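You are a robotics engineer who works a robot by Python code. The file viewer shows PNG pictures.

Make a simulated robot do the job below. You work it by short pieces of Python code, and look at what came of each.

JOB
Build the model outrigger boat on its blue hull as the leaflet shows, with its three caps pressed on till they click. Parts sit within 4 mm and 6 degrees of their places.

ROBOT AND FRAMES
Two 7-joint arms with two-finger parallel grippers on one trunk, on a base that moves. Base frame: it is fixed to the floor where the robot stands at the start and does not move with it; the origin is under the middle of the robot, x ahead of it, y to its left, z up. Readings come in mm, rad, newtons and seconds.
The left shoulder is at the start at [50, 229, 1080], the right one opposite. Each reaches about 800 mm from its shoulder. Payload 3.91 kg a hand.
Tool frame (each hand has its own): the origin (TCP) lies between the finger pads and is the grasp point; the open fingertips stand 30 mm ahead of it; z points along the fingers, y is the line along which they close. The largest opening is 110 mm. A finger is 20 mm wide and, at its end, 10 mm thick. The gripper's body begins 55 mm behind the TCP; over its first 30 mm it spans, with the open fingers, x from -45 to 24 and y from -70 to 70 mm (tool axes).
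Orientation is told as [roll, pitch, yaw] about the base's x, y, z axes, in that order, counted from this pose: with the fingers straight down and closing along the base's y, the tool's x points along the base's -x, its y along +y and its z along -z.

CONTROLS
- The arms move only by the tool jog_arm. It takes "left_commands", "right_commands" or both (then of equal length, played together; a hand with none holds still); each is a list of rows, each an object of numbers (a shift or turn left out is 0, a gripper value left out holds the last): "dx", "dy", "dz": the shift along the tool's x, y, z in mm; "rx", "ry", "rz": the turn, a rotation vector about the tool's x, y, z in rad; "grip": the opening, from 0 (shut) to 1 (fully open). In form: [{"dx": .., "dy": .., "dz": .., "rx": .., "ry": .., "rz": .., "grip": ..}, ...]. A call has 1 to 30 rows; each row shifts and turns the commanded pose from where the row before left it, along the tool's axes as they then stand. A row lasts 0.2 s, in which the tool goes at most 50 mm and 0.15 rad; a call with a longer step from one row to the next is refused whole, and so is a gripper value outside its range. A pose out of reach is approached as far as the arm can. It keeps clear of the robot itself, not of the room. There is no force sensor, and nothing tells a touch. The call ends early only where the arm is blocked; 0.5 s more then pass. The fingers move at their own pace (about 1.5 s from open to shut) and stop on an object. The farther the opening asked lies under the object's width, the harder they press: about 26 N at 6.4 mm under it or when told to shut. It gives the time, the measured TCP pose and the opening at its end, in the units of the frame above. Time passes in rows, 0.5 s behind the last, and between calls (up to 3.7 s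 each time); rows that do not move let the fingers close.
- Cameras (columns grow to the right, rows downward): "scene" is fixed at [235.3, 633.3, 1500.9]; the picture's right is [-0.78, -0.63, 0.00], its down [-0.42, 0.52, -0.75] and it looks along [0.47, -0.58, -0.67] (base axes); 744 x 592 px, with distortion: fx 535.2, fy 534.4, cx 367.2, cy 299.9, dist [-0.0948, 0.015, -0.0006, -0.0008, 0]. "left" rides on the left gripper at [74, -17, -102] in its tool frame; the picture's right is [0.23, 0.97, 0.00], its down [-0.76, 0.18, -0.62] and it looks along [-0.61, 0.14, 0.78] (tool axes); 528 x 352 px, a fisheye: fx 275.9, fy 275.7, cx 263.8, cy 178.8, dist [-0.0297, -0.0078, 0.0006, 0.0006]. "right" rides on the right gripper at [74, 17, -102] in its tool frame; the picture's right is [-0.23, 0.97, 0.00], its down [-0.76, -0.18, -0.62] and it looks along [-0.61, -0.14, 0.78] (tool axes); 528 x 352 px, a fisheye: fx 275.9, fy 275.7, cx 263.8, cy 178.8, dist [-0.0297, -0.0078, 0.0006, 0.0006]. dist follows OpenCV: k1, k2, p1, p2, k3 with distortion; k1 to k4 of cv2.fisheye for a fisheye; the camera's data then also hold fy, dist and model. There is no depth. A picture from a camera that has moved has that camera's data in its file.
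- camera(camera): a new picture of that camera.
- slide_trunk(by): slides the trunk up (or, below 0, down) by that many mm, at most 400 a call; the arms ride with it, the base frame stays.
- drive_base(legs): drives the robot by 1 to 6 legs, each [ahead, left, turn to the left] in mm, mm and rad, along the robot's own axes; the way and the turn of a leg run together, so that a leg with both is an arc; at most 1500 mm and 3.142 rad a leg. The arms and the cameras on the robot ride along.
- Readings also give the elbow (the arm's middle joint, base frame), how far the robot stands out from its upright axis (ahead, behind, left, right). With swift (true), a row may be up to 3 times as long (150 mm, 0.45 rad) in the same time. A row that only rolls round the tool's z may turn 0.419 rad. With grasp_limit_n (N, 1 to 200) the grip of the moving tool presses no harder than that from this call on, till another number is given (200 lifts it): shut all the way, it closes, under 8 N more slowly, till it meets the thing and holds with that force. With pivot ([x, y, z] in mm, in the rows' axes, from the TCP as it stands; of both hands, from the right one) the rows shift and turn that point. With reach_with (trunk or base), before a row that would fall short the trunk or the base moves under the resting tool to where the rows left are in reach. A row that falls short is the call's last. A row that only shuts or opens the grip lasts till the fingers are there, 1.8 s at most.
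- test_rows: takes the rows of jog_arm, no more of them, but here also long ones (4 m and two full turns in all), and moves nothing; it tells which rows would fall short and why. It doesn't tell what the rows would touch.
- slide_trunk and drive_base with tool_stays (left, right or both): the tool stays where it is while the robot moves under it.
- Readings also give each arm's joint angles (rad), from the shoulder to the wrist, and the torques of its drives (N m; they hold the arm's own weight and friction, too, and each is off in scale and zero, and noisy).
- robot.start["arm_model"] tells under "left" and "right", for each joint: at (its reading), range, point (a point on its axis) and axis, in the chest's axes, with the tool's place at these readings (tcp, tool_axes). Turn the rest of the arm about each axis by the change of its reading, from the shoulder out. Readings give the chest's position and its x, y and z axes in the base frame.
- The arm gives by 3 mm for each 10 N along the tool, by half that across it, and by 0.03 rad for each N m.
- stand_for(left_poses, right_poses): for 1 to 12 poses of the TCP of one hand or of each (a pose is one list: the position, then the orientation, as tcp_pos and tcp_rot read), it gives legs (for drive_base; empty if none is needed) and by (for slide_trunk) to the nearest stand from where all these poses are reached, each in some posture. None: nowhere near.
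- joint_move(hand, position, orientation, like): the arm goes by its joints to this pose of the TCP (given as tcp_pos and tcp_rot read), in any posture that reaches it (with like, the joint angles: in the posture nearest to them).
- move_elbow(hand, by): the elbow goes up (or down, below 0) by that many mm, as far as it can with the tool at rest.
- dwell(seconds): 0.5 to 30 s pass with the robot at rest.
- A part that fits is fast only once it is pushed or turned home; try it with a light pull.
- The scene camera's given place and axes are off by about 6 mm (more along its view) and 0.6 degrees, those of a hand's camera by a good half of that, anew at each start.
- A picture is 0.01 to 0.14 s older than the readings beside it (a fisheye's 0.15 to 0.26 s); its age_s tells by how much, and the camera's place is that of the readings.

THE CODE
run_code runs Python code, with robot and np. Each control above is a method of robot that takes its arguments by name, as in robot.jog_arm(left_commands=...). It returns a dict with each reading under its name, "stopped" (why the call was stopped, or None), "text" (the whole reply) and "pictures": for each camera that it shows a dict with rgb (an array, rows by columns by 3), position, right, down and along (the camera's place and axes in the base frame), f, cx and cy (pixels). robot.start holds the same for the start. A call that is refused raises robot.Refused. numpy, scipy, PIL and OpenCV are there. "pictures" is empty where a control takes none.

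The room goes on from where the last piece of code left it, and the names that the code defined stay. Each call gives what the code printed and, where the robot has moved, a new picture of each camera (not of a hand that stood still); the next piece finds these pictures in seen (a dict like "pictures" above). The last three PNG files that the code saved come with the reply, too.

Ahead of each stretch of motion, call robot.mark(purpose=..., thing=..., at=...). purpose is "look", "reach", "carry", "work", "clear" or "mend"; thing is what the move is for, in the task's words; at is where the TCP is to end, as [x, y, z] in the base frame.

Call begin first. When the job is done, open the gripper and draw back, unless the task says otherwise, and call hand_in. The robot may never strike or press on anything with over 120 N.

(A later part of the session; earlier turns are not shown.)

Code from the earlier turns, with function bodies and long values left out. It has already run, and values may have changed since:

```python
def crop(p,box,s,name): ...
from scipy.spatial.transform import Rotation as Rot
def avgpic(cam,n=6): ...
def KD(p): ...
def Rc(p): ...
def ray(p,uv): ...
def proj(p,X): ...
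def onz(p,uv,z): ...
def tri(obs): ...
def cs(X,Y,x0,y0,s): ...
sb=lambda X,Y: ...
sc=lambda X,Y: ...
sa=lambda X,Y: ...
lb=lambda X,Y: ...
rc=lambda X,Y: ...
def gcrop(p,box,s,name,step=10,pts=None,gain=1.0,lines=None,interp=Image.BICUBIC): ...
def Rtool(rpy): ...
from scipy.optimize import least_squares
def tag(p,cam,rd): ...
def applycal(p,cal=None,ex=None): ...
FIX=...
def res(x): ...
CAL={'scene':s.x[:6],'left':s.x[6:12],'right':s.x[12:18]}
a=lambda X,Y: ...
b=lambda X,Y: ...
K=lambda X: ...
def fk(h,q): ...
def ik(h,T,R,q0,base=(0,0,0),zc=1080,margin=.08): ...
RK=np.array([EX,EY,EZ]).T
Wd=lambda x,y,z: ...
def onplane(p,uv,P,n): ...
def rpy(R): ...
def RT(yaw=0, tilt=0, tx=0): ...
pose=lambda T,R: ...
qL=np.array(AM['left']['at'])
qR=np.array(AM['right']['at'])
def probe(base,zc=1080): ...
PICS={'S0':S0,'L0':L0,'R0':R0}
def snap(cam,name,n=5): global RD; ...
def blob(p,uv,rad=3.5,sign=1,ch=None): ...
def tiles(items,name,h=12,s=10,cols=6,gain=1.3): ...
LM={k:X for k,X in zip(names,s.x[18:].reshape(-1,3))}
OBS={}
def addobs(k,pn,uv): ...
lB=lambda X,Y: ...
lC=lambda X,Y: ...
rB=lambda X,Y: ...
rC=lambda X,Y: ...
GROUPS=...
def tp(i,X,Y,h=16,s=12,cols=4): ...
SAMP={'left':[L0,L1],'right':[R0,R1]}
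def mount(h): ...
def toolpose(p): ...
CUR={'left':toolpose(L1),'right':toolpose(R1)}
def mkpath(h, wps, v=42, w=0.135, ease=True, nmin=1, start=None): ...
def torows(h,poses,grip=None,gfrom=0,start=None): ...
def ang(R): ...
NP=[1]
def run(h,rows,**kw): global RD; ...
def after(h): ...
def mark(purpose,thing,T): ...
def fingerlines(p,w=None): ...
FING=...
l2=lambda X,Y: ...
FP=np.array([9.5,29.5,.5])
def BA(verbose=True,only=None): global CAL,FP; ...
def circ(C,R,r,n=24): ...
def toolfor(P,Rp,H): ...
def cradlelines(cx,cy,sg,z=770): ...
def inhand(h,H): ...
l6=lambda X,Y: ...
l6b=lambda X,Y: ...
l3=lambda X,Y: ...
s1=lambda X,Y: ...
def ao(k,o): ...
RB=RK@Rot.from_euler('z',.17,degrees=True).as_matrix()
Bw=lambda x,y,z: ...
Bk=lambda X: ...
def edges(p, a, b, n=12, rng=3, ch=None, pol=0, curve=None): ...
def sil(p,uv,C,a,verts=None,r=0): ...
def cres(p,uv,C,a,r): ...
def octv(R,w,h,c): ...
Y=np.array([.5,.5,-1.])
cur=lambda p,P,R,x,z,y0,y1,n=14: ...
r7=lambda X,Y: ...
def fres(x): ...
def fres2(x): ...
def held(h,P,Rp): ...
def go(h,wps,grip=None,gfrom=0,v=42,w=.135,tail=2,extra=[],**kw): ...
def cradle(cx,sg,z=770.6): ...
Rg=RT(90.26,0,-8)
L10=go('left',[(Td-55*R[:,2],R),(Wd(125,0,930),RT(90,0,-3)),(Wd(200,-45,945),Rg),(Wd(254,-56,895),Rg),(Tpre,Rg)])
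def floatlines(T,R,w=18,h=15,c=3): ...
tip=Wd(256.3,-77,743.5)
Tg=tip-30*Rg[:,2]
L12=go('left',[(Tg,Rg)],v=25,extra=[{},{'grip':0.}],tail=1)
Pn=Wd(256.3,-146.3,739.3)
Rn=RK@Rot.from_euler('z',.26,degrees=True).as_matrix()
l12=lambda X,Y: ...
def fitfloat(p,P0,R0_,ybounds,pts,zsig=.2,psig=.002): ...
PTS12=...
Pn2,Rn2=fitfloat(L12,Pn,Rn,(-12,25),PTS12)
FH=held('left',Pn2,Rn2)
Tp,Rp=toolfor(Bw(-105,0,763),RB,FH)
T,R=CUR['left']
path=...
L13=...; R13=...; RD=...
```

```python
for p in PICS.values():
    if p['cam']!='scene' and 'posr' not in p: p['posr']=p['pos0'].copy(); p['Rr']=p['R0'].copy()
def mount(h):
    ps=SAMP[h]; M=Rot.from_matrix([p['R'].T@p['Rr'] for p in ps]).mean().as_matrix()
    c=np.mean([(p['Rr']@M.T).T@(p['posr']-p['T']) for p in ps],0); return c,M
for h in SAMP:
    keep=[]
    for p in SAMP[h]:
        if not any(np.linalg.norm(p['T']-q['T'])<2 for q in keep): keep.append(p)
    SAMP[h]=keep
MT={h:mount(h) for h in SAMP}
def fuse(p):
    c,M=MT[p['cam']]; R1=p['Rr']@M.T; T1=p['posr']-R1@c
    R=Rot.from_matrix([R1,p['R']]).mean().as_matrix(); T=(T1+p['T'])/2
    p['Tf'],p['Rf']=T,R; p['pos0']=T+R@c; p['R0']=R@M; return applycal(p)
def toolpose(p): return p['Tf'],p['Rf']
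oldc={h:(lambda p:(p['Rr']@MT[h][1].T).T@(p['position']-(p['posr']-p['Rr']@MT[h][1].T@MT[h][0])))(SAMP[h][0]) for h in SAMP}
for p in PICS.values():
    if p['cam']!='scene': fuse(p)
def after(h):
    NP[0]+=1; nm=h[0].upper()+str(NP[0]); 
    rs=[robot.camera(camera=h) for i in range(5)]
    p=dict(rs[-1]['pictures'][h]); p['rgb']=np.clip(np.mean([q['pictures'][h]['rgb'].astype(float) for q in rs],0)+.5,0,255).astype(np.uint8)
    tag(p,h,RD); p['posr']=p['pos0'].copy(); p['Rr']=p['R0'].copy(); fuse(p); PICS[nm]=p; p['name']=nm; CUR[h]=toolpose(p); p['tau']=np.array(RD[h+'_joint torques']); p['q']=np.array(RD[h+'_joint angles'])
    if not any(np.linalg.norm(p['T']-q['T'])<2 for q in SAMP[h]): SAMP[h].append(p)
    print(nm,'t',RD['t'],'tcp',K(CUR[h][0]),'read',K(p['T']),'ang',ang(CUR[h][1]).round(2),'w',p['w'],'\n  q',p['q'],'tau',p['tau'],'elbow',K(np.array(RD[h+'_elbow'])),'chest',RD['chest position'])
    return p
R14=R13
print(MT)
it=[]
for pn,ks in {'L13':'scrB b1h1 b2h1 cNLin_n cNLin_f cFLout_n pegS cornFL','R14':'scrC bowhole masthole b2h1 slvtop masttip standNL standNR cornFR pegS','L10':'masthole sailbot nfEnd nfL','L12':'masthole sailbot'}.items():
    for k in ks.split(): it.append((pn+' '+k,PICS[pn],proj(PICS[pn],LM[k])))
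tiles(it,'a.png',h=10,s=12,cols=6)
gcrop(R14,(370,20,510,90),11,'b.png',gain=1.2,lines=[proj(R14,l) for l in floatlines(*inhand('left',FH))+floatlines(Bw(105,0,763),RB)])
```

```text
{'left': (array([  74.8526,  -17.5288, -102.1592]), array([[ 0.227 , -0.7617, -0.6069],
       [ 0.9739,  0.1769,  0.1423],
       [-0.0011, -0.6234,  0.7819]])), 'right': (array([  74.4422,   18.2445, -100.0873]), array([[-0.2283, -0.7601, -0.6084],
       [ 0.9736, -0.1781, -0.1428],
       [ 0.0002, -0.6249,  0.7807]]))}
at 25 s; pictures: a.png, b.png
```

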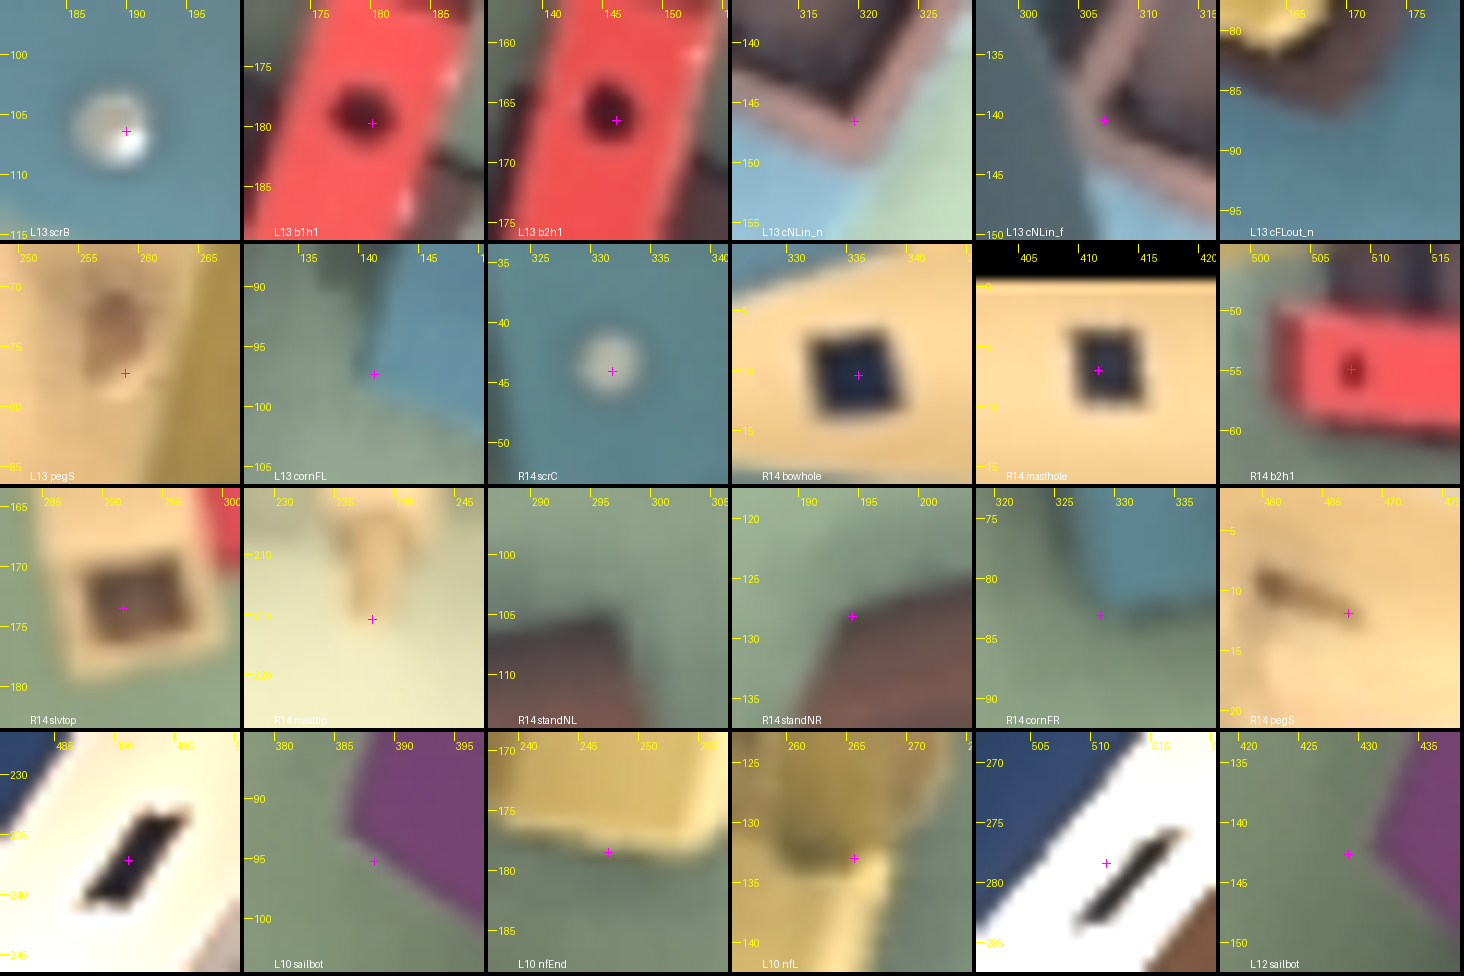

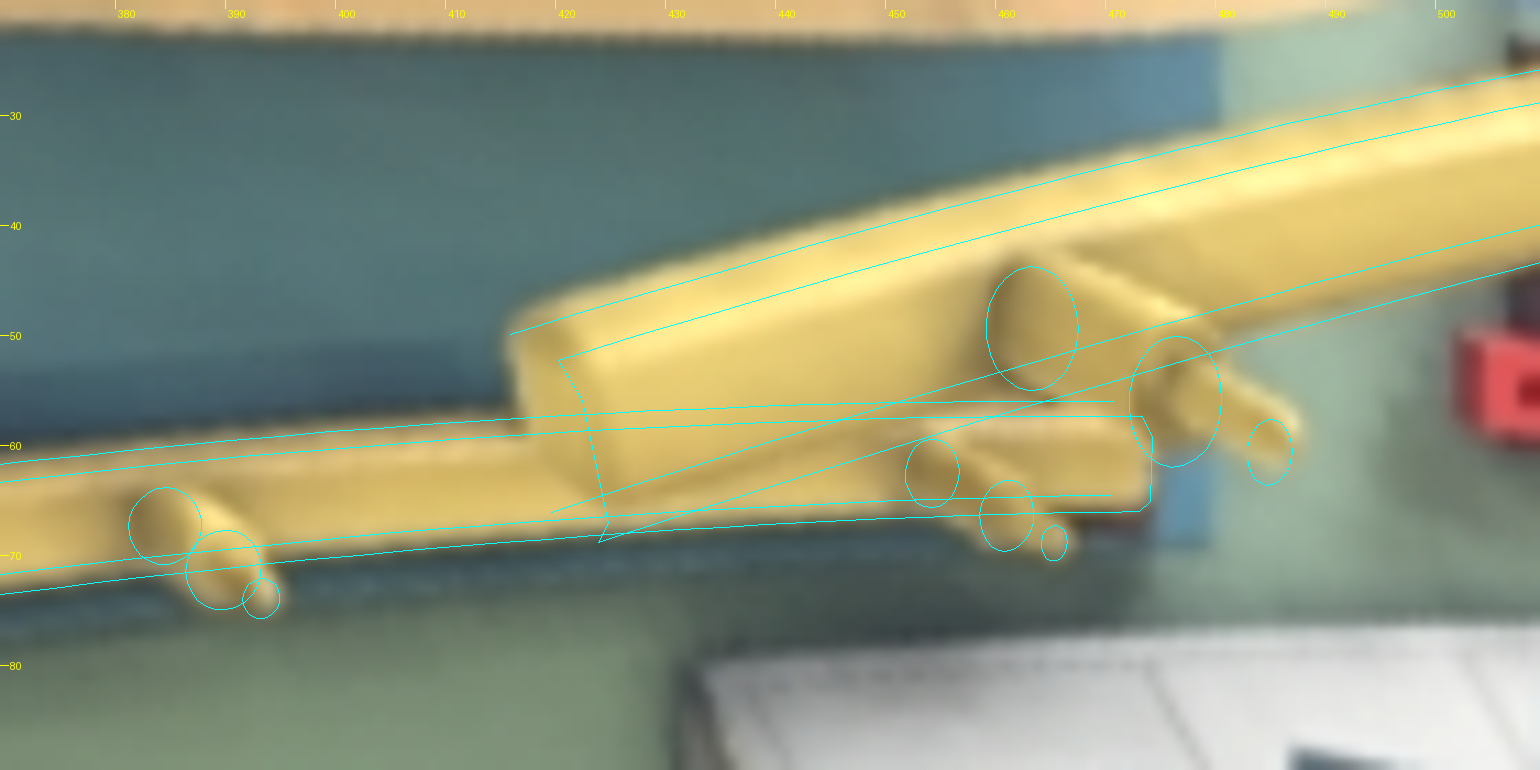

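```python
def tq(i,X,Y,h=10,s=12,cols=6): return tp(i,X,Y,h,s,cols)[1]
for k,pn,uv in [('scrB','L13',tq(0,111,129)),('b1h1','L13',blob(L13,tq(1,362,116),4,-1,(1,0,0))),('b2h1','L13',blob(L13,tq(2,609,113),3.8,-1,(1,0,0))),('cNLin_n','L13',tq(3,846,122)),('cNLin_f','L13',tq(4,1096,108)),('cFLout_n','L13',tq(5,1340,122)),('pegS','L13',tq(6,116,380)),
 ('scrC','R14',blob(R14,tq(8,609,363),4,1)),('bowhole','R14',tq(9,856,375)),('masthole','R14',tq(10,1108,368)),('b2h1','R14',tq(11,1352,371)),('slvtop','R14',tq(12,138,602)),('masttip','R14',tq(13,373,616)),('standNL','R14',tq(14,615,608)),
 ('masthole','L10',tq(18,135,860)),('sailbot','L10',tq(19,342,833)),('nfEnd','L10',tq(20,604,845)),('masthole','L12',tq(22,1131,878)),('sailbot','L12',tq(23,1370,850))]: addobs(k,pn,uv)
import inspect
EXSIG=[.4,.4,.4,.0012,.0012,.0012]
def BA(verbose=True,only=None):
    global CAL,FP
    ks=[k for k in OBS if len(OBS[k])>1]; pns=sorted({pn for k in ks for pn in OBS[k]}); hp=[pn for pn in pns if PICS[pn]['cam']!='scene']
    X0=np.array([tri([(PICS[pn],uv) for pn,uv in OBS[k].items()])[0] for k in ks])
    byp={pn:([i for i,k in enumerate(ks) if pn in OBS[k]],np.array([OBS[k][pn] for k in ks if pn in OBS[k]])) for pn in pns}
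    n0=21+6*len(hp); TP={f[0]:toolpose(PICS[f[0]]) for f in FING}
    def res(x):
        cal={'scene':x[:6],'left':x[6:12],'right':x[12:18]}; fp=x[18:21]; ex=x[21:n0].reshape(-1,6); X=x[n0:].reshape(-1,3); r=[]
        for pn,sx,sy,uv in FING:
            p=applycal(PICS[pn],cal); T,R=TP[pn]; r.append((proj(p,T+R@[sx*fp[0],sy*(p['w']/2+fp[2]),fp[1]])-uv)/.7)
        for pn in pns:
            p=applycal(PICS[pn],cal,ex[hp.index(pn)] if pn in hp else None); r.append(((proj(p,X[byp[pn][0]])-byp[pn][1])/.4).ravel())
        for p,P,uv in FIX: r.append((proj(p,P)-uv)/1.)
        r.append(x[:18]/np.r_[5,5,6,.008,.008,.008,np.tile([2.5,2.5,2.5,.005,.005,.005],2)]); r.append((ex/EXSIG).ravel()); r.append((fp-[9.7,29.7,.3])/.5)
        for g in GROUPS:
            z=np.array([X[ks.index(k)][2] for k in g if k in ks])
            if len(z)>1: r.append((z-z.mean())/.3)
        return np.concatenate(r)
    x0=np.r_[CAL['scene'],CAL['left'],CAL['right'],FP,np.zeros(6*len(hp)),X0.ravel()]
    s=least_squares(res,x0,loss='soft_l1',x_scale=np.r_[np.tile([1,1,1,.002,.002,.002],3),1,1,1,np.tile([1,1,1,.002,.002,.002],len(hp)),np.ones(X0.size)],max_nfev=25)
    CAL={'scene':s.x[:6],'left':s.x[6:12],'right':s.x[12:18]}; FP=s.x[18:21]
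    for p in PICS.values(): applycal(p)
    rr=res(s.x); print(CAL,FP); print('fing',(rr[:2*len(FING)]*.7).round(1))
    for pn,e in zip(hp,s.x[21:n0].reshape(-1,6)): PICS[pn]['ex']=e; print(pn,(RK.T@PICS[pn]['R0']@e[:3]).round(2),np.degrees(e[3:]).round(2),end=' | ')
    print()
    for k,X in zip(ks,s.x[n0:].reshape(-1,3)):
        LM[k]=X
        if verbose and (only is None or k in only): print(k,K(X),' '.join(f"{pn}:{np.round(proj(PICS[pn],X)-uv,1)}" for pn,uv in OBS[k].items()))
BA()
```

```text
{'scene': array([-6.3607,  7.8576,  0.5363, -0.0051,  0.0007, -0.003 ]), 'left': array([-0.524 , -1.1033,  2.2581, -0.0027,  0.0034, -0.0002]), 'right': array([-0.1913,  1.1612,  4.2239, -0.0018, -0.0013, -0.0006])} [ 9.742  29.6029  0.9039]
fing [-0.1  0.4 -0.  -0.3  0.1 -0.3 -0.3  0.7 -0.2  0.3 -0.4 -0.3 -0.1 -0.2  0.   0.   0.2  0.8  0.2 -0.2 -0.3 -0.7]
L0 [0.07 0.11 0.08] [-0.03  0.    0.  ] | L1 [ 0.05  0.34 -0.04] [-0.01  0.06 -0.02] | L10 [-0.6   0.24  0.3 ] [-0.02  0.02  0.05] | L12 [ 1.23  0.13 -0.63] [ 0.02 -0.06 -0.01] | L13 [-0.23 -0.1   0.1 ] [-0.02  0.04 -0.  ] | L3 [-0.12 -0.04  0.13] [-0.01  0.01  0.  ] | L6 [ 0.22 -0.4  -0.19] [ 0.07 -0.01 -0.01] | R0 [ 0.08 -0.02 -0.  ] [-0.01 -0.01  0.02] | R1 [-0.13  0.03  0.06] [0.05 0.01 0.01] | R14 [ 0.12 -0.03 -0.03] [-0.04  0.   -0.01] | R7 [ 0.02 -0.04 -0.01] [-0.01 -0.01 -0.  ] | 
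scrA [-61.2 153.9 753.9] S0:[ 0.1 -0.2] L0:[0.2 0.1] R0:[-0.1 -0.1]
scrB [ 59.3 154.2 753.9] S0:[ 0.1 -0.4] L0:[0.8 0.1] L1:[-0.   0.3] L13:[ 0.4 -0. ]
scrC [  60.  -155.6  754. ] S0:[0. 0.] R0:[ 0.1 -0.1] R1:[-0.1 -0.2] R7:[-0.1  0.1] R14:[0.1 0.2]
b1h1 [ 37.  259.3 761.4] S0:[-0.  -0.1] L0:[-0. -0.] R0:[0.3 0.3] L1:[-0.1  0. ] L13:[0.1 0.2]
b1h2 [ 36.7 364.4 761.5] S0:[-0.1  0. ] L0:[-0.1 -0.1] R0:[-0.1 -0.2] L1:[0.  0.1]
b1h3 [ 36.7 469.5 761.5] S0:[-0.1  0. ] L1:[-0.1 -0.1]
b2h1 [ 91.  259.3 761.5] S0:[-0.1 -0.1] L0:[0.1 0.1] L1:[-0.2 -0.1] L13:[-0.   0.1] R14:[-0.1 -0.1]
b2h2 [ 90.5 364.3 761.5] S0:[-0.  -0.1] L0:[ 0.2 -0.1] R0:[-0.  -0.1] L1:[-0.2  0.1]
b2h3 [ 90.4 469.3 761.5] S0:[0. 0.] L1:[0.  0.1]
scrD [ -60. -156.  754.] S1:[ 0.1 -0.1] L0:[0.3 0.1] R0:[-0.2 -0.1]
bowhole [  -0.4 -150.7  802.1] L0:[-0.   0.1] R0:[-0.  -0.1] R14:[ 0. -0.]
cornNL [-128.9  167.5  749.9] S0:[0.2 0.5] L0:[-0.2  0. ] R0:[0.2 0.5]
cornNR [-129.2 -169.3  749.9] L0:[-0.2 -0.7] R0:[0.2 0.5]
cornFL [128.1 167.6 750. ] S0:[-0.5  0.3] L0:[-1.  -0.3]
cornFR [ 129.8 -170.   749.9] S0:[-0.3 -0.6] R0:[-0.3 -0.1] R1:[ 0.2 -0.3]
masttip [ 190.5 -330.6  964.7] S0:[0.2 0. ] L0:[-0.2  0.2] L1:[0.2 0.2] R1:[-0.  -0.1] R14:[-0.  -0.1]
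sailtop [ 190.5 -106.8  949.5] S0:[0.1 0.1] L1:[ 0.  -0.1] R1:[0.1 0.4]
sailbot [ 189.8 -111.4  787. ] S0:[0.5 0.1] L1:[0.2 0.6] R1:[-0.1  0.2] L10:[0.4 0.2] L12:[-0.2 -0.1]
standNL [ 165.7 -231.   738.4] S0:[-0.2  0.1] L1:[-0.  -0.3] R1:[-0.3  0.1] R14:[0.2 0.2]
standNR [ 165.9 -429.8  738.4] S0:[-0.1 -0.4] R1:[ 0.  -0.1]
slvtop [ 190.4 -258.   901.9] S0:[-0.3 -0.1] L1:[-0.  -0.2] R14:[-0.1  0. ]
nfL [255.  -70.8 791.4] S0:[-0.2  0.1] L1:[-0.  0.] L3:[0. 0.]
ffR [ 331.7 -187.3  791.4] S0:[0.3 0.5] L1:[0.  0.3]
ffL [331.8 -38.1 791.4] R1:[0.1 0.1] L1:[-0.  -0.1]
nfEnd [254.7 -16.6 753.2] L1:[-0.1 -0.2] L3:[-0.1  0.1] L10:[-0.  -0.1]
masthole [ -0.4 -25.6 801.3] L6:[ 0.1 -0. ] S1:[-0.  -0.2] R14:[-0.1 -0.1] L10:[-0.1  0.1] L12:[-0.2 -0. ]
pegS [ -0.5  75.  821.7] L6:[-0.   0.1] S1:[-0.3  0.4] L13:[ 0.1 -0.4]
cFLin_n [ 94.9 130.3 770.3] L1:[-0.  -0.1] S0:[-0.2 -0. ]
cFLin_f [113.5 130.2 770.3] L1:[0.1 0.2] S0:[ 0.3 -0. ]
cFLout_n [ 89.6 135.3 770.4] L1:[ 0.4 -0.2] S0:[0.3 0.2] L6:[-0.  -0.3] L13:[-0.3  0. ]
cFLop_n [ 89.5 107.8 770.3] L1:[ 0.2 -0.5] S0:[ 0.1 -0.4] L6:[-0.1 -0. ]
cFRin_n [  95.4 -130.1  770.3] L1:[-0.1  0.1] R1:[ 0.1 -0.2]
cFRin_f [ 114.5 -130.5  770.3] L1:[-0.1  0.1] R1:[ 0.1 -0.1]
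cNLin_n [-115.1  129.8  770.5] L0:[0.4 0.4] S0:[0.2 0.4] L6:[ 0.1 -0.2] L13:[ 0.  -0.2]
cNLin_f [-95.5 129.1 770.3] L0:[-0.3  0. ] S0:[ 0.1 -0.1] L6:[-0.1 -0.1] L13:[-0.   0.5]
cNRin_n [-114.5 -130.6  770.4] R0:[-0.   0.1] S1:[0.1 0.2]
cNRin_f [ -95.8 -130.6  770.3] R0:[ 0.  -0.3] S1:[-0.2 -0.3]
nfSh [254.2 -70.3 776.5] L3:[ 0.1 -0. ] L1:[0.2 0.1]
at 25 s; pictures: none, as the robot has not moved
```

```python
OB_=Wd(-.45,-.5,0)
def truetool(p):
    # tool pose after the picture's own pose correction
    q=applycal(dict(p)); Rq=Rc(q); D=Rc(p)@Rq.T; T,R=toolpose(p); return p['position']+D@(T-q['position']),D@R
FH=held('left',Pn2,Rn2) if False else FH
T13,R13_=truetool(L13); P_,R_=T13+R13_@FH[0],R13_@FH[1]
E6=np.r_[edges(L13,0,0,curve=cur(L13,P_,R_,9,10,-12,45),ch=Y,rng=4),edges(L13,0,0,curve=cur(L13,P_,R_,-9,10,-12,45),ch=None,rng=4)]
E7=np.r_[edges(R14,0,0,curve=cur(R14,P_,R_,-10,3,-120,-40),ch=Y,rng=3),edges(R14,0,0,curve=cur(R14,P_,R_,7.5,13,-55,-30,5),ch=Y,rng=3)]
r14=lambda X,Y:cs(X,Y,370,20,11)
def f(x):
    R=R_@Rot.from_rotvec(x[3:6]).as_matrix(); P=P_+R_@x[:3]; C=P+R@[0,75,0]; ax=R[:,2]; g=R_.T@(P+R@[0,68,10]-(P_+R_@[0,68,10]))
    return np.r_[sil(L13,E6,P+R@[0,0,7.3],R[:,1],octv(R,x[6],14.6,2.9))/.15,sil(R14,E7,P+R@[0,0,7.3],R[:,1],octv(R,x[6],14.6,2.9))/.5,cres(L13,PTS12['sh'],C+37.4*ax,ax,x[7])/.2,
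      (proj(R14,P+R@[0,-75,52])-r14(1278,432))/.7,g[2]/.4,(x[6]-18.2)/.5]
s=least_squares(f,np.r_[np.zeros(6),18.2,6.3],loss='soft_l1',x_scale=[1,1,1,.01,.01,.01,1,1]); print(s.x[:3].round(2),np.degrees(s.x[3:6]).round(2),s.x[6:].round(2),s.fun.round(1))
Pq,Rq=P_+R_@s.x[:3],R_@Rot.from_rotvec(s.x[3:6]).as_matrix()
gcrop(R14,(400,20,528,80),11,'b.png',gain=1.2,pts=E7,lines=[proj(R14,l) for l in floatlines(Pq,Rq)])
gcrop(L13,(200,0,360,240),5,'a.png',gain=1.8,pts=E6,lines=[proj(L13,l) for l in floatlines(Pq,Rq)])
```

```text
[-0.12 -0.07  0.52] [-0.29 -1.11 -0.36] [18.2   6.67] [ 8.6  1.3 -0.3 -0.5 -0.4  0.9 -7.7 -7.6  1.9 -6.9  3.7  1.1 -0.2 -0.1  4.6 -0.2  0.1 -0.5  0.6 -0.2  0.3  0.3 -0.4  0.3  0.1 -0.5  0.1  0.1  0.2  0.2  0.
  0.2  0.  -0.1 -0.2 -0.4 -0.4 -0.5 -0.6 -0.8 -1.1 -0.9 -3.8 -1.4 -0.5 -0.5 -0.2  0.7 -0.4 -0.4 -0.6  0.8 -0.8  0.8  1.   0.   0.4  0. ]
at 25 s; pictures: b.png, a.png
```

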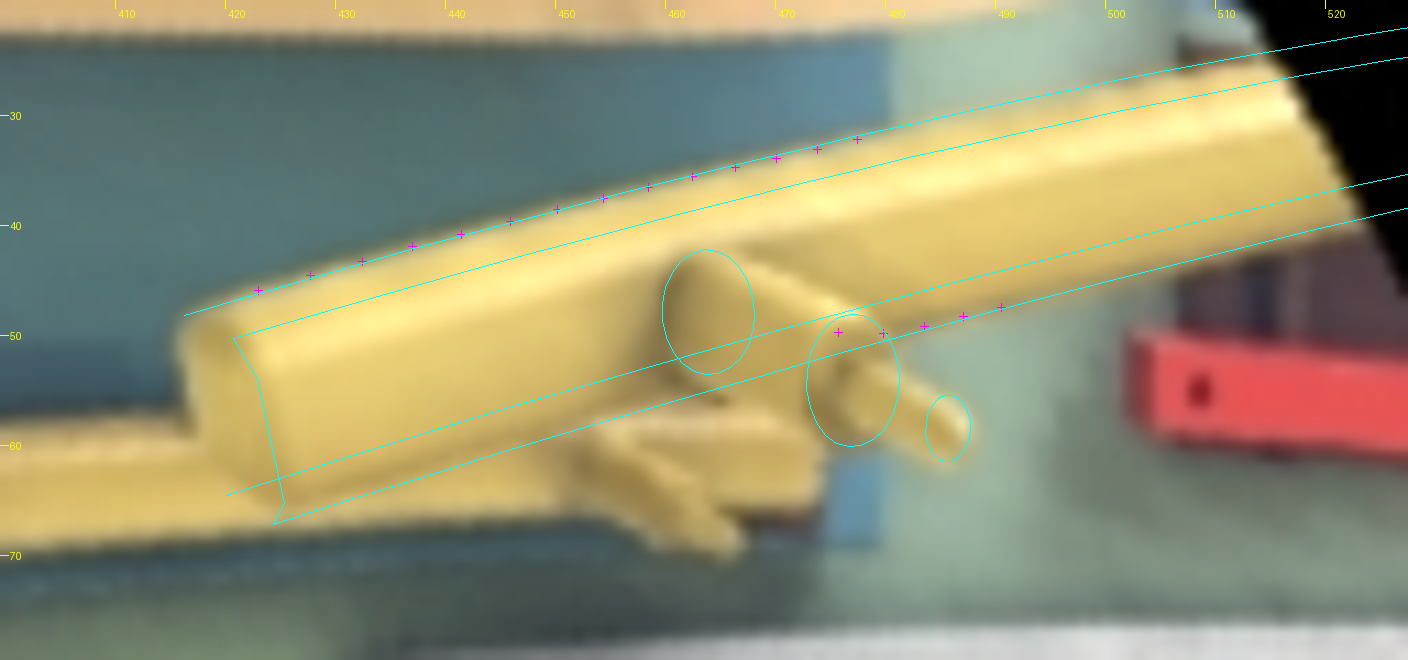

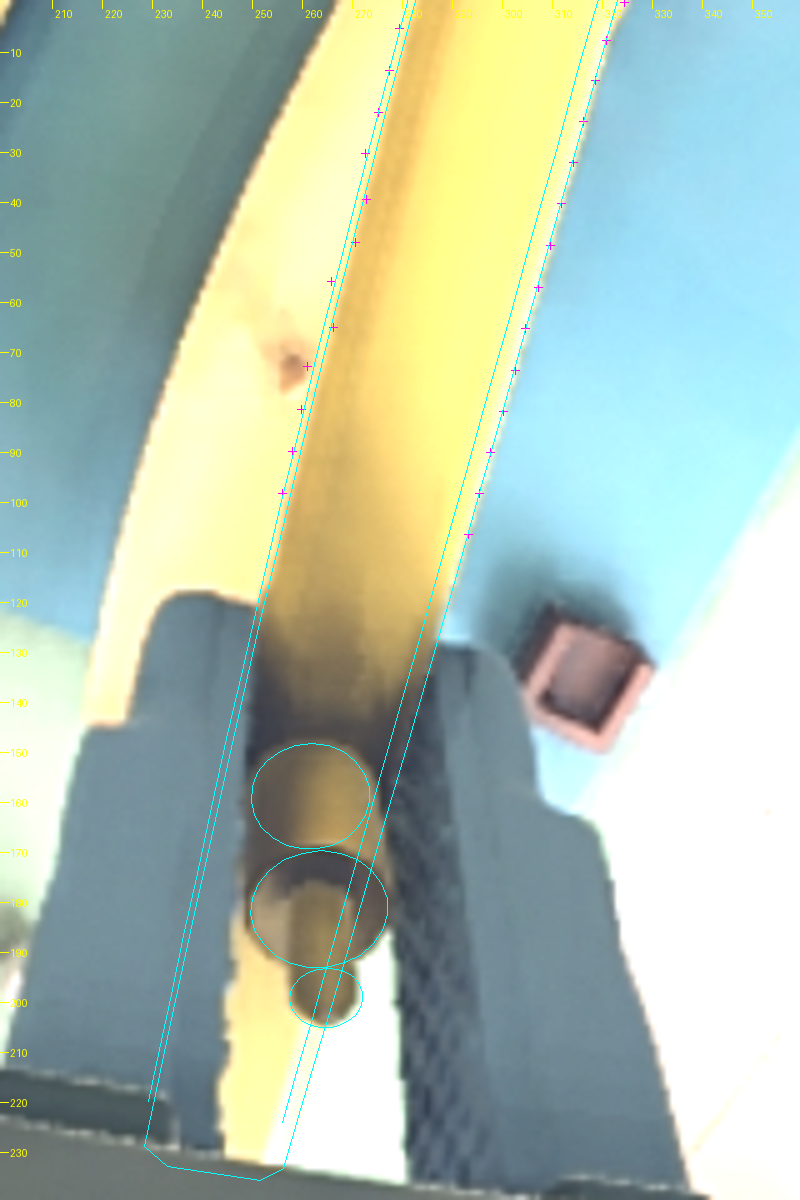

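```python
Rq=R_@Rot.from_rotvec(s.x[3:6]*.8).as_matrix()
FH=(R13_.T@(Pq-T13),R13_.T@Rq); CUR['left']=(T13,R13_)
w1=toolfor(Bw(-100,0,850),RB,FH); w2=toolfor(Bw(-105,0,781),RB,FH)
print(robot.test_rows(left_commands=torows('left',mkpath('left',[w1,w2,toolfor(Bw(-105,0,762),RB,FH)])))['text'])
mark('carry','near float',w2[0]-[0,0,18])
L15=go('left',[w1,w2],v=36); S15=snap('scene','S15',8)
FL_=floatlines(*inhand('left',FH))
gcrop(L15,(0,0,528,352),3,'a.png',gain=1.3,step=20,lines=[proj(L15,l) for l in FL_+cradle(-105,1)+cradle(105,1)+floatlines(Bw(105,0,763),RB)])
gcrop(S15,(370,260,490,400),9,'b.png',gain=1.3,lines=[proj(S15,l) for l in FL_+cradle(-105,1)+cradle(-105,-1)])
```

```text
every row is in reach
L15 t 26.5 tcp [-105.4   71.4  813.8] read [-104.7   71.7  813.6] ang [90.11 -0.29 -8.13] w 16.9 
  q [ 1.489  0.902 -1.791  2.349 -1.789  1.265 -0.099] tau [ 8.25  0.16  6.13  1.5  -0.04  0.05  0.18] elbow [-154.8  386.5 1059.3] chest [295.9, -79.2, 1078.8]
  err [-0.05  0.15 -1.58] [-0.32  0.03 -0.16]
at 27 s; pictures: scene, left, a.png, b.png
```

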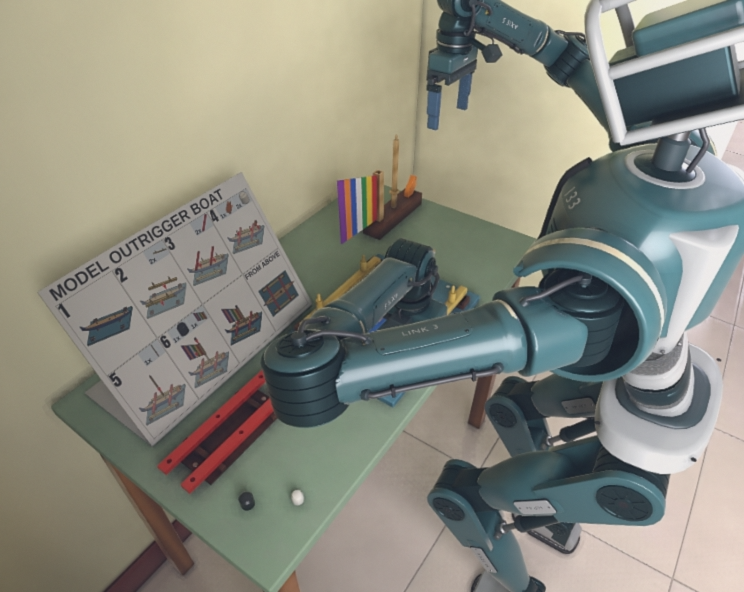

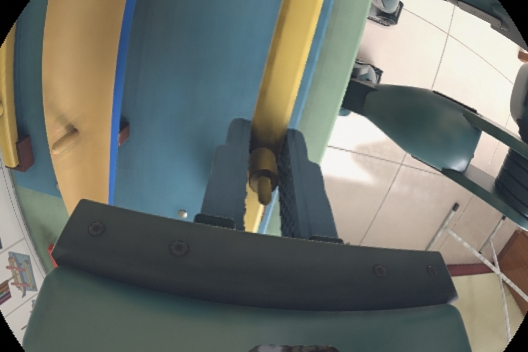

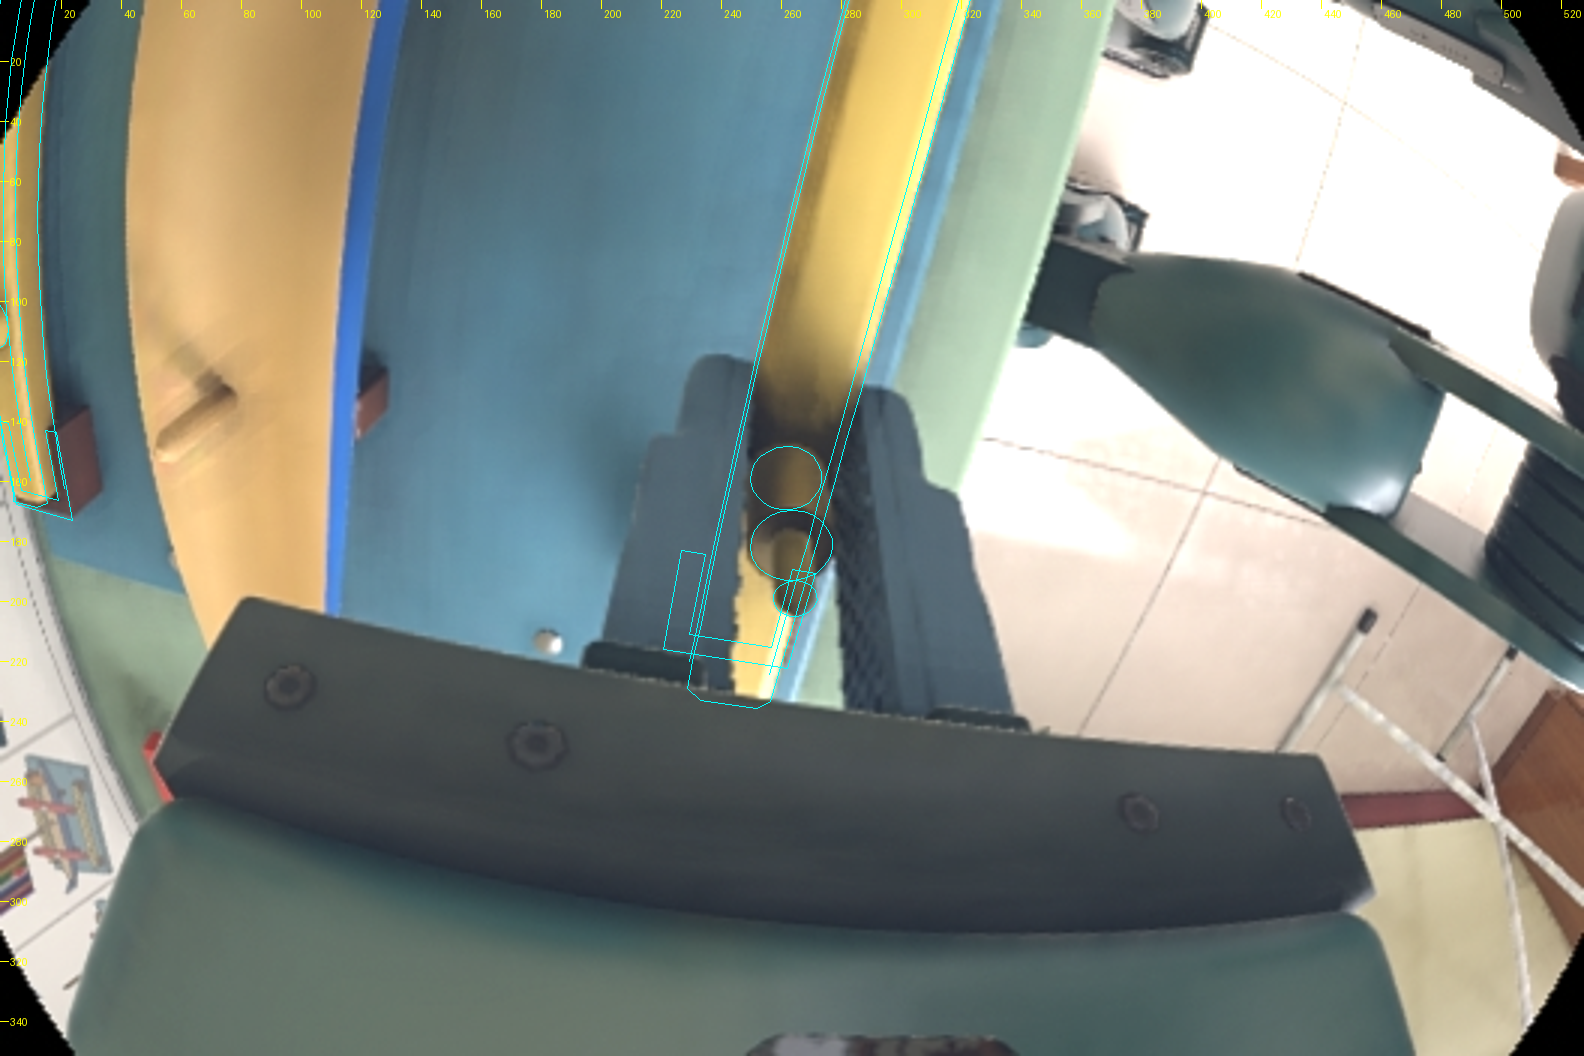

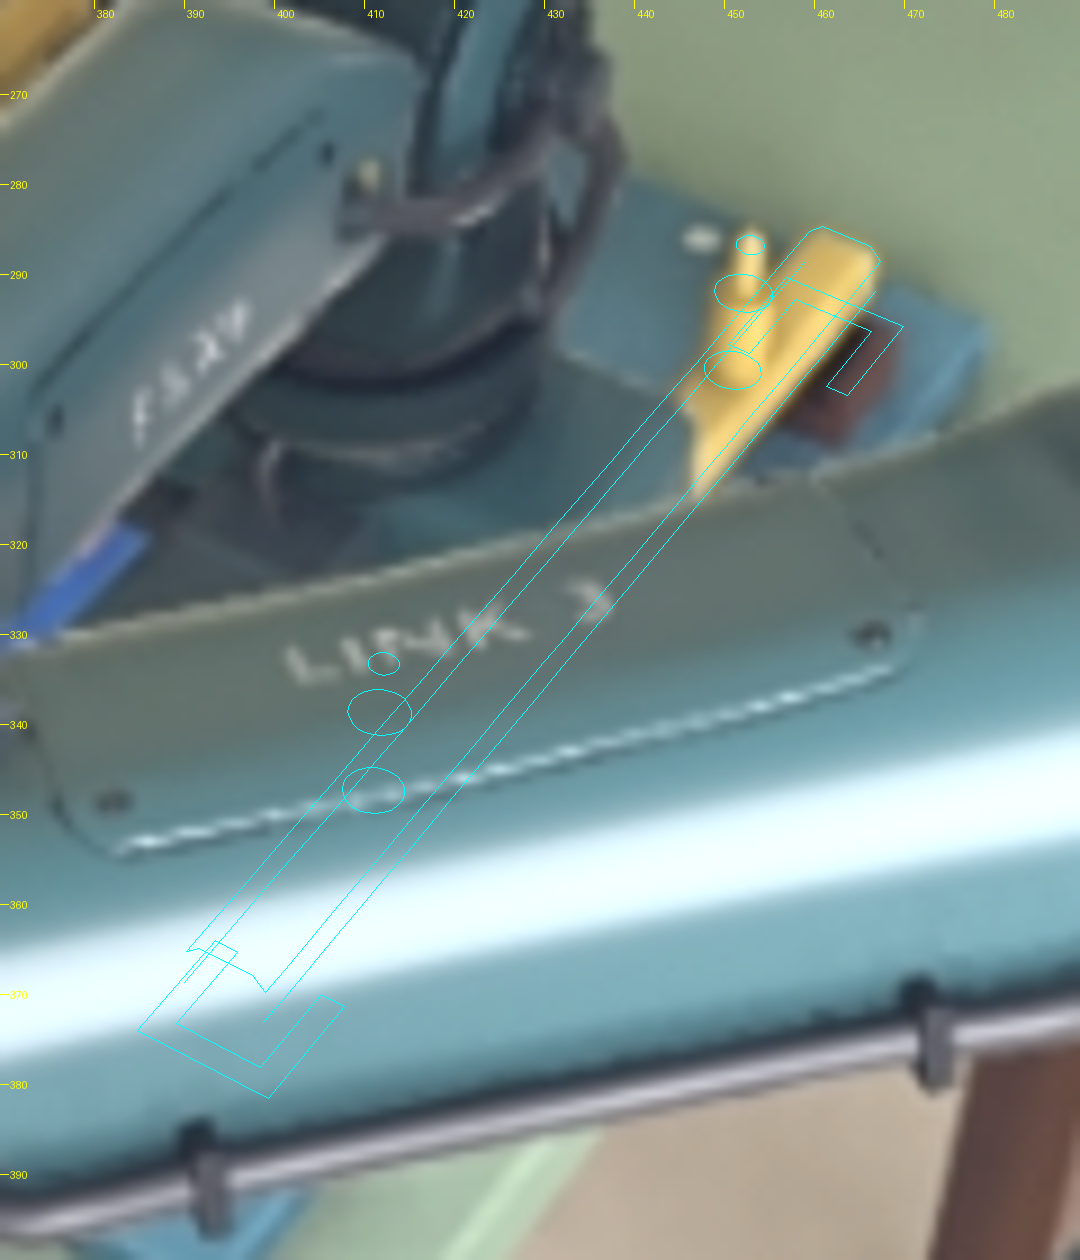

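```python
it=[(k,L15,proj(L15,LM[k])) for k in('scrA','pegS','cFLout_n','cFLop_n')]+[('NL',L15,proj(L15,Bw(-120,136,770.4))),('NL',L15,proj(L15,Bw(-120,108,770.4)))]
tiles(it,'a.png',h=10,s=12,cols=6,gain=1.5)
P,R=inhand('left',FH); print(Bk(P+R@[0,-129,0]),Bk(P+R@[0,129,0]))
```

```text
[-105.65 -129.04  780.55] [-104.91  128.96  779.1 ]
at 27 s; pictures: a.png
```

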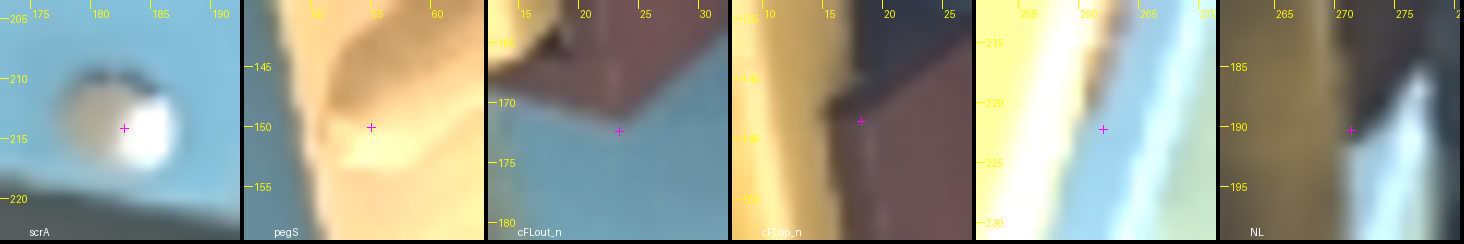

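```python
w1=toolfor(Bw(-104.7,-.2,774),RB,FH); w2=toolfor(Bw(-104.7,-.2,763.3),RB,FH)
mark('carry','near float',w2[0])
rows=torows('left',mkpath('left',[w1],v=7,ease=False)+mkpath('left',[w2],v=4,ease=False,start=w1))+[{}]*2
L16=run('left',rows); S16=snap('scene','S16',8)
P,R=inhand('left',FH); print(Bk(P+R@[0,-129,0]),Bk(P+R@[0,129,0]))
FL_=floatlines(P,R)
gcrop(L16,(200,0,360,240),5,'a.png',gain=1.3,step=20,lines=[proj(L16,l) for l in FL_+cradle(-105,1)])
gcrop(S16,(430,270,490,325),16,'b.png',gain=1.3,lines=[proj(S16,l) for l in FL_+cradle(-105,-1)])
print(np.abs(L16['rgb'][150:205,250:275].astype(float)-L15['rgb'][150:205,250:275]).mean())
```

```text
L16 t 27.8 tcp [-104.7   71.5  799.4] read [-104.8   72.1  798.8] ang [90.11 -0.12 -7.51] w 16.9 
  q [ 1.456  0.887 -1.813  2.332 -1.841  1.253 -0.091] tau [ 7.77  0.61  6.04  1.96 -0.1   0.16  0.17] elbow [-148.2  385.1 1045. ] chest [295.9, -79.2, 1078.8]
[-104.71 -128.56  763.95] [-104.05  129.43  765.33]
6.408
at 28 s; pictures: scene, left, a.png, b.png
```

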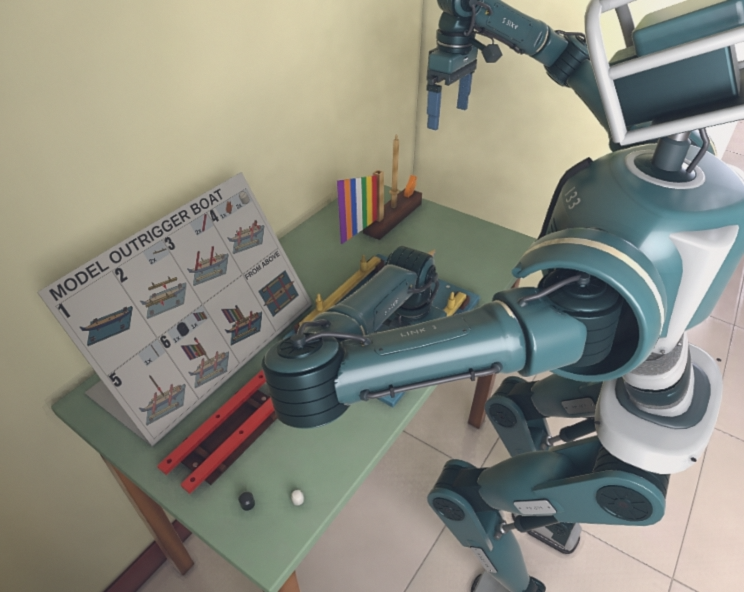

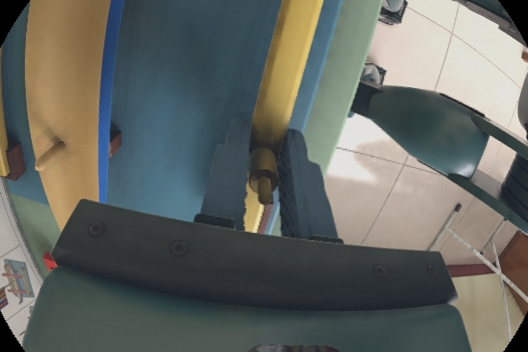

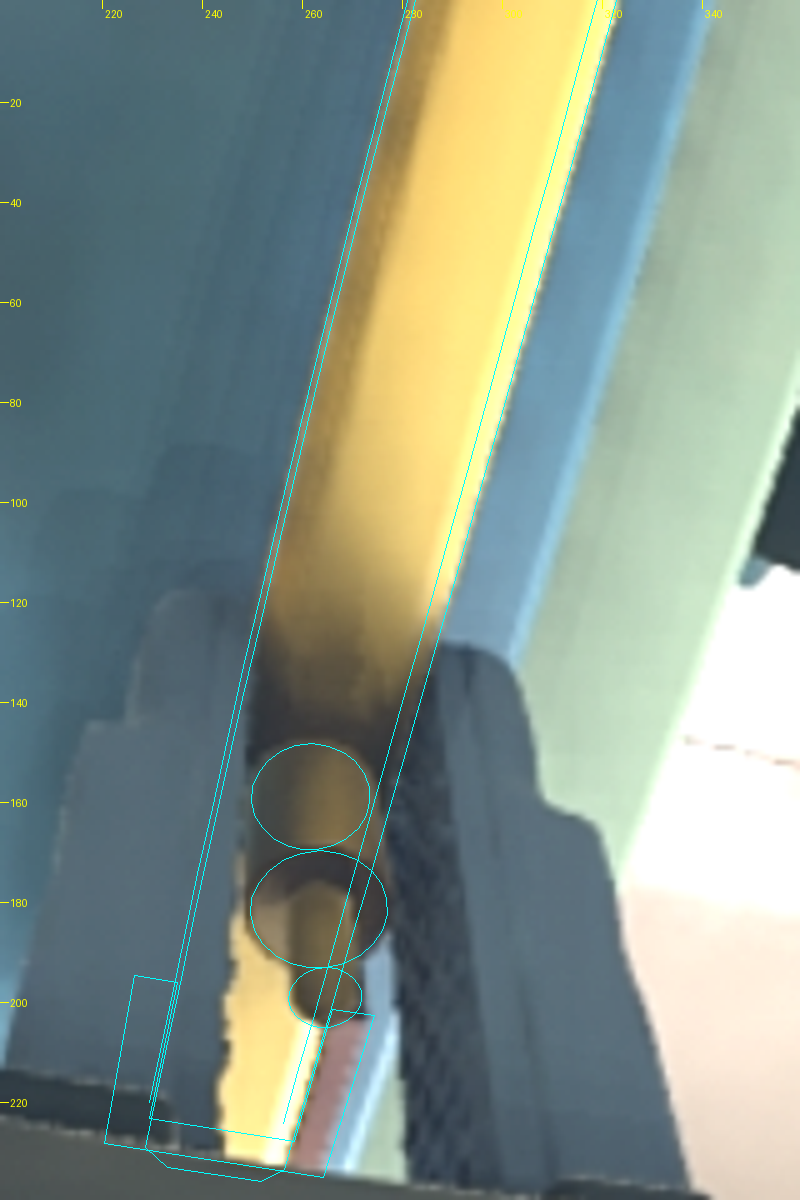

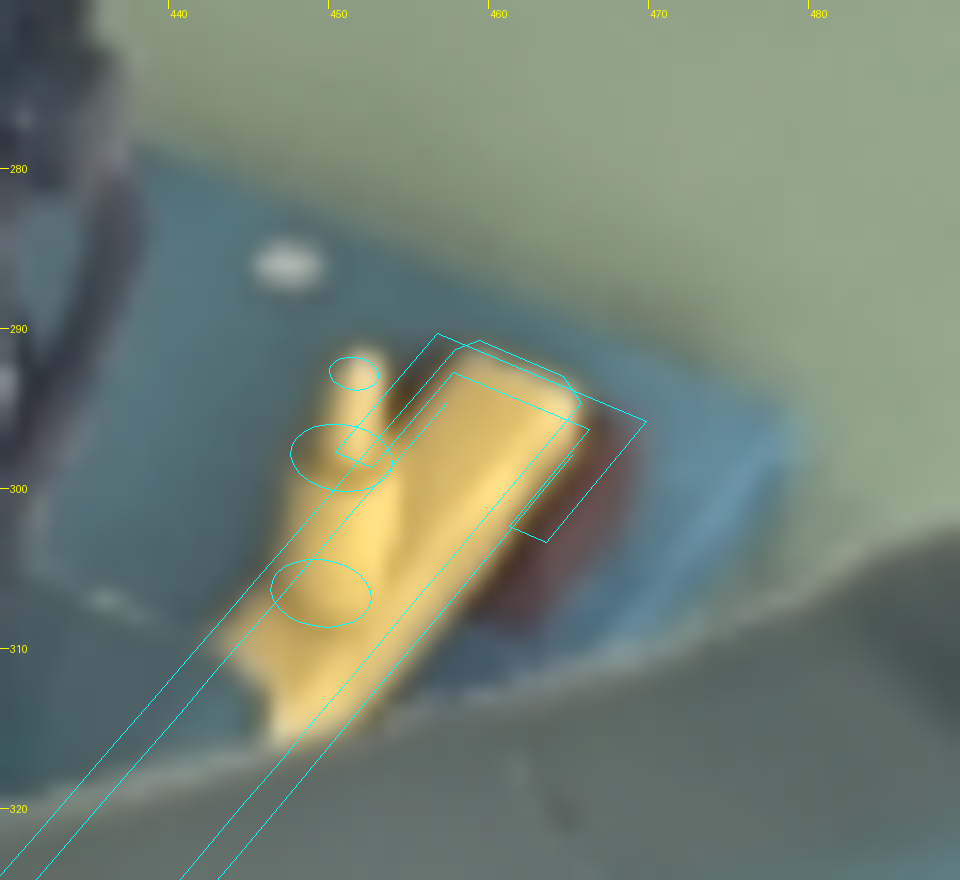

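```python
T,R=CUR['left']; Td=T-[0,0,1.5]
RD=robot.jog_arm(left_commands=torows('left',[(Td,R)]))
mark('clear','near float',Td+[0,0,60])
RD=robot.jog_arm(left_commands=[{'grip':.33}]); CUR['left']=(Td,R)
Rg=RT(90.1); Tg=Wd(36.8,318,783); Tpre=Tg+[0,0,55]
mark('reach','first beam',Tg)
L17=go('left',[(Td-55*R[:,2],R),(Wd(-60,190,900),RT(90,0,-3)),(Wd(28,305,880),Rg),(Tpre,Rg)])
R18=after('right'); S17=snap('scene','S17',8)
def beamlines(T,R,w=20,h=8,L=118,r=4):
    # T: centre of the top face; R columns: across, along, up
    out=[]
    for x in(-w/2,w/2):
        for z in(0,-h): out.append([T+R@[x,y,z] for y in np.linspace(-L,L,30)])
    for y in(-L,L): out.append([T+R@[x,y,0] for x in(-w/2,w/2)])
    for y in(-105,0,105): out.append(circ(T+R@[0,y,0],R,r))
    return out
gcrop(L17,(140,0,440,240),5,'a.png',gain=1.3,lines=[proj(L17,l) for l in beamlines(Wd(36.8,364.4,761.5),RK)+beamlines(Wd(90.6,364.3,761.5),RK)])
gcrop(S17,(280,240,490,410),7,'b.png',gain=1.3,lines=[proj(S17,l) for l in floatlines(Bw(105,0,763),RB)+floatlines(Bw(-105,0,763),RB)])
```

```text
L17 t 31.9 tcp [ 35.2 318.7 836.9] read [ 35.6 318.  836.8] ang [90.14 -0.27  0.11] w 35.8 
  q [ 1.548  1.216 -1.714  1.714 -1.6    1.415 -1.066] tau [ 8.39 -0.67  7.67  0.06 -0.09  0.2   0.18] elbow [-233.1  444.6 1072.8] chest [295.1, -79.4, 1081.1]
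  err [-1.56  0.75 -1.08] [0.11 0.27 0.04]
R18 t 31.9 tcp [  31.6 -261.2 1100. ] read [  31.9 -261.1 1099.5] ang [-0.08 -0.17  0.05] w 109.8 
  q [ 1.859  0.698 -1.292  1.646 -1.292  2.007 -2.1  ] tau [ 8.8  -1.6   7.33 -1.44  0.1   0.08  0.09] elbow [-122.8 -484.4 1155.5] chest [295.1, -79.4, 1081.1]
at 32 s; pictures: scene, left, a.png, b.png
```

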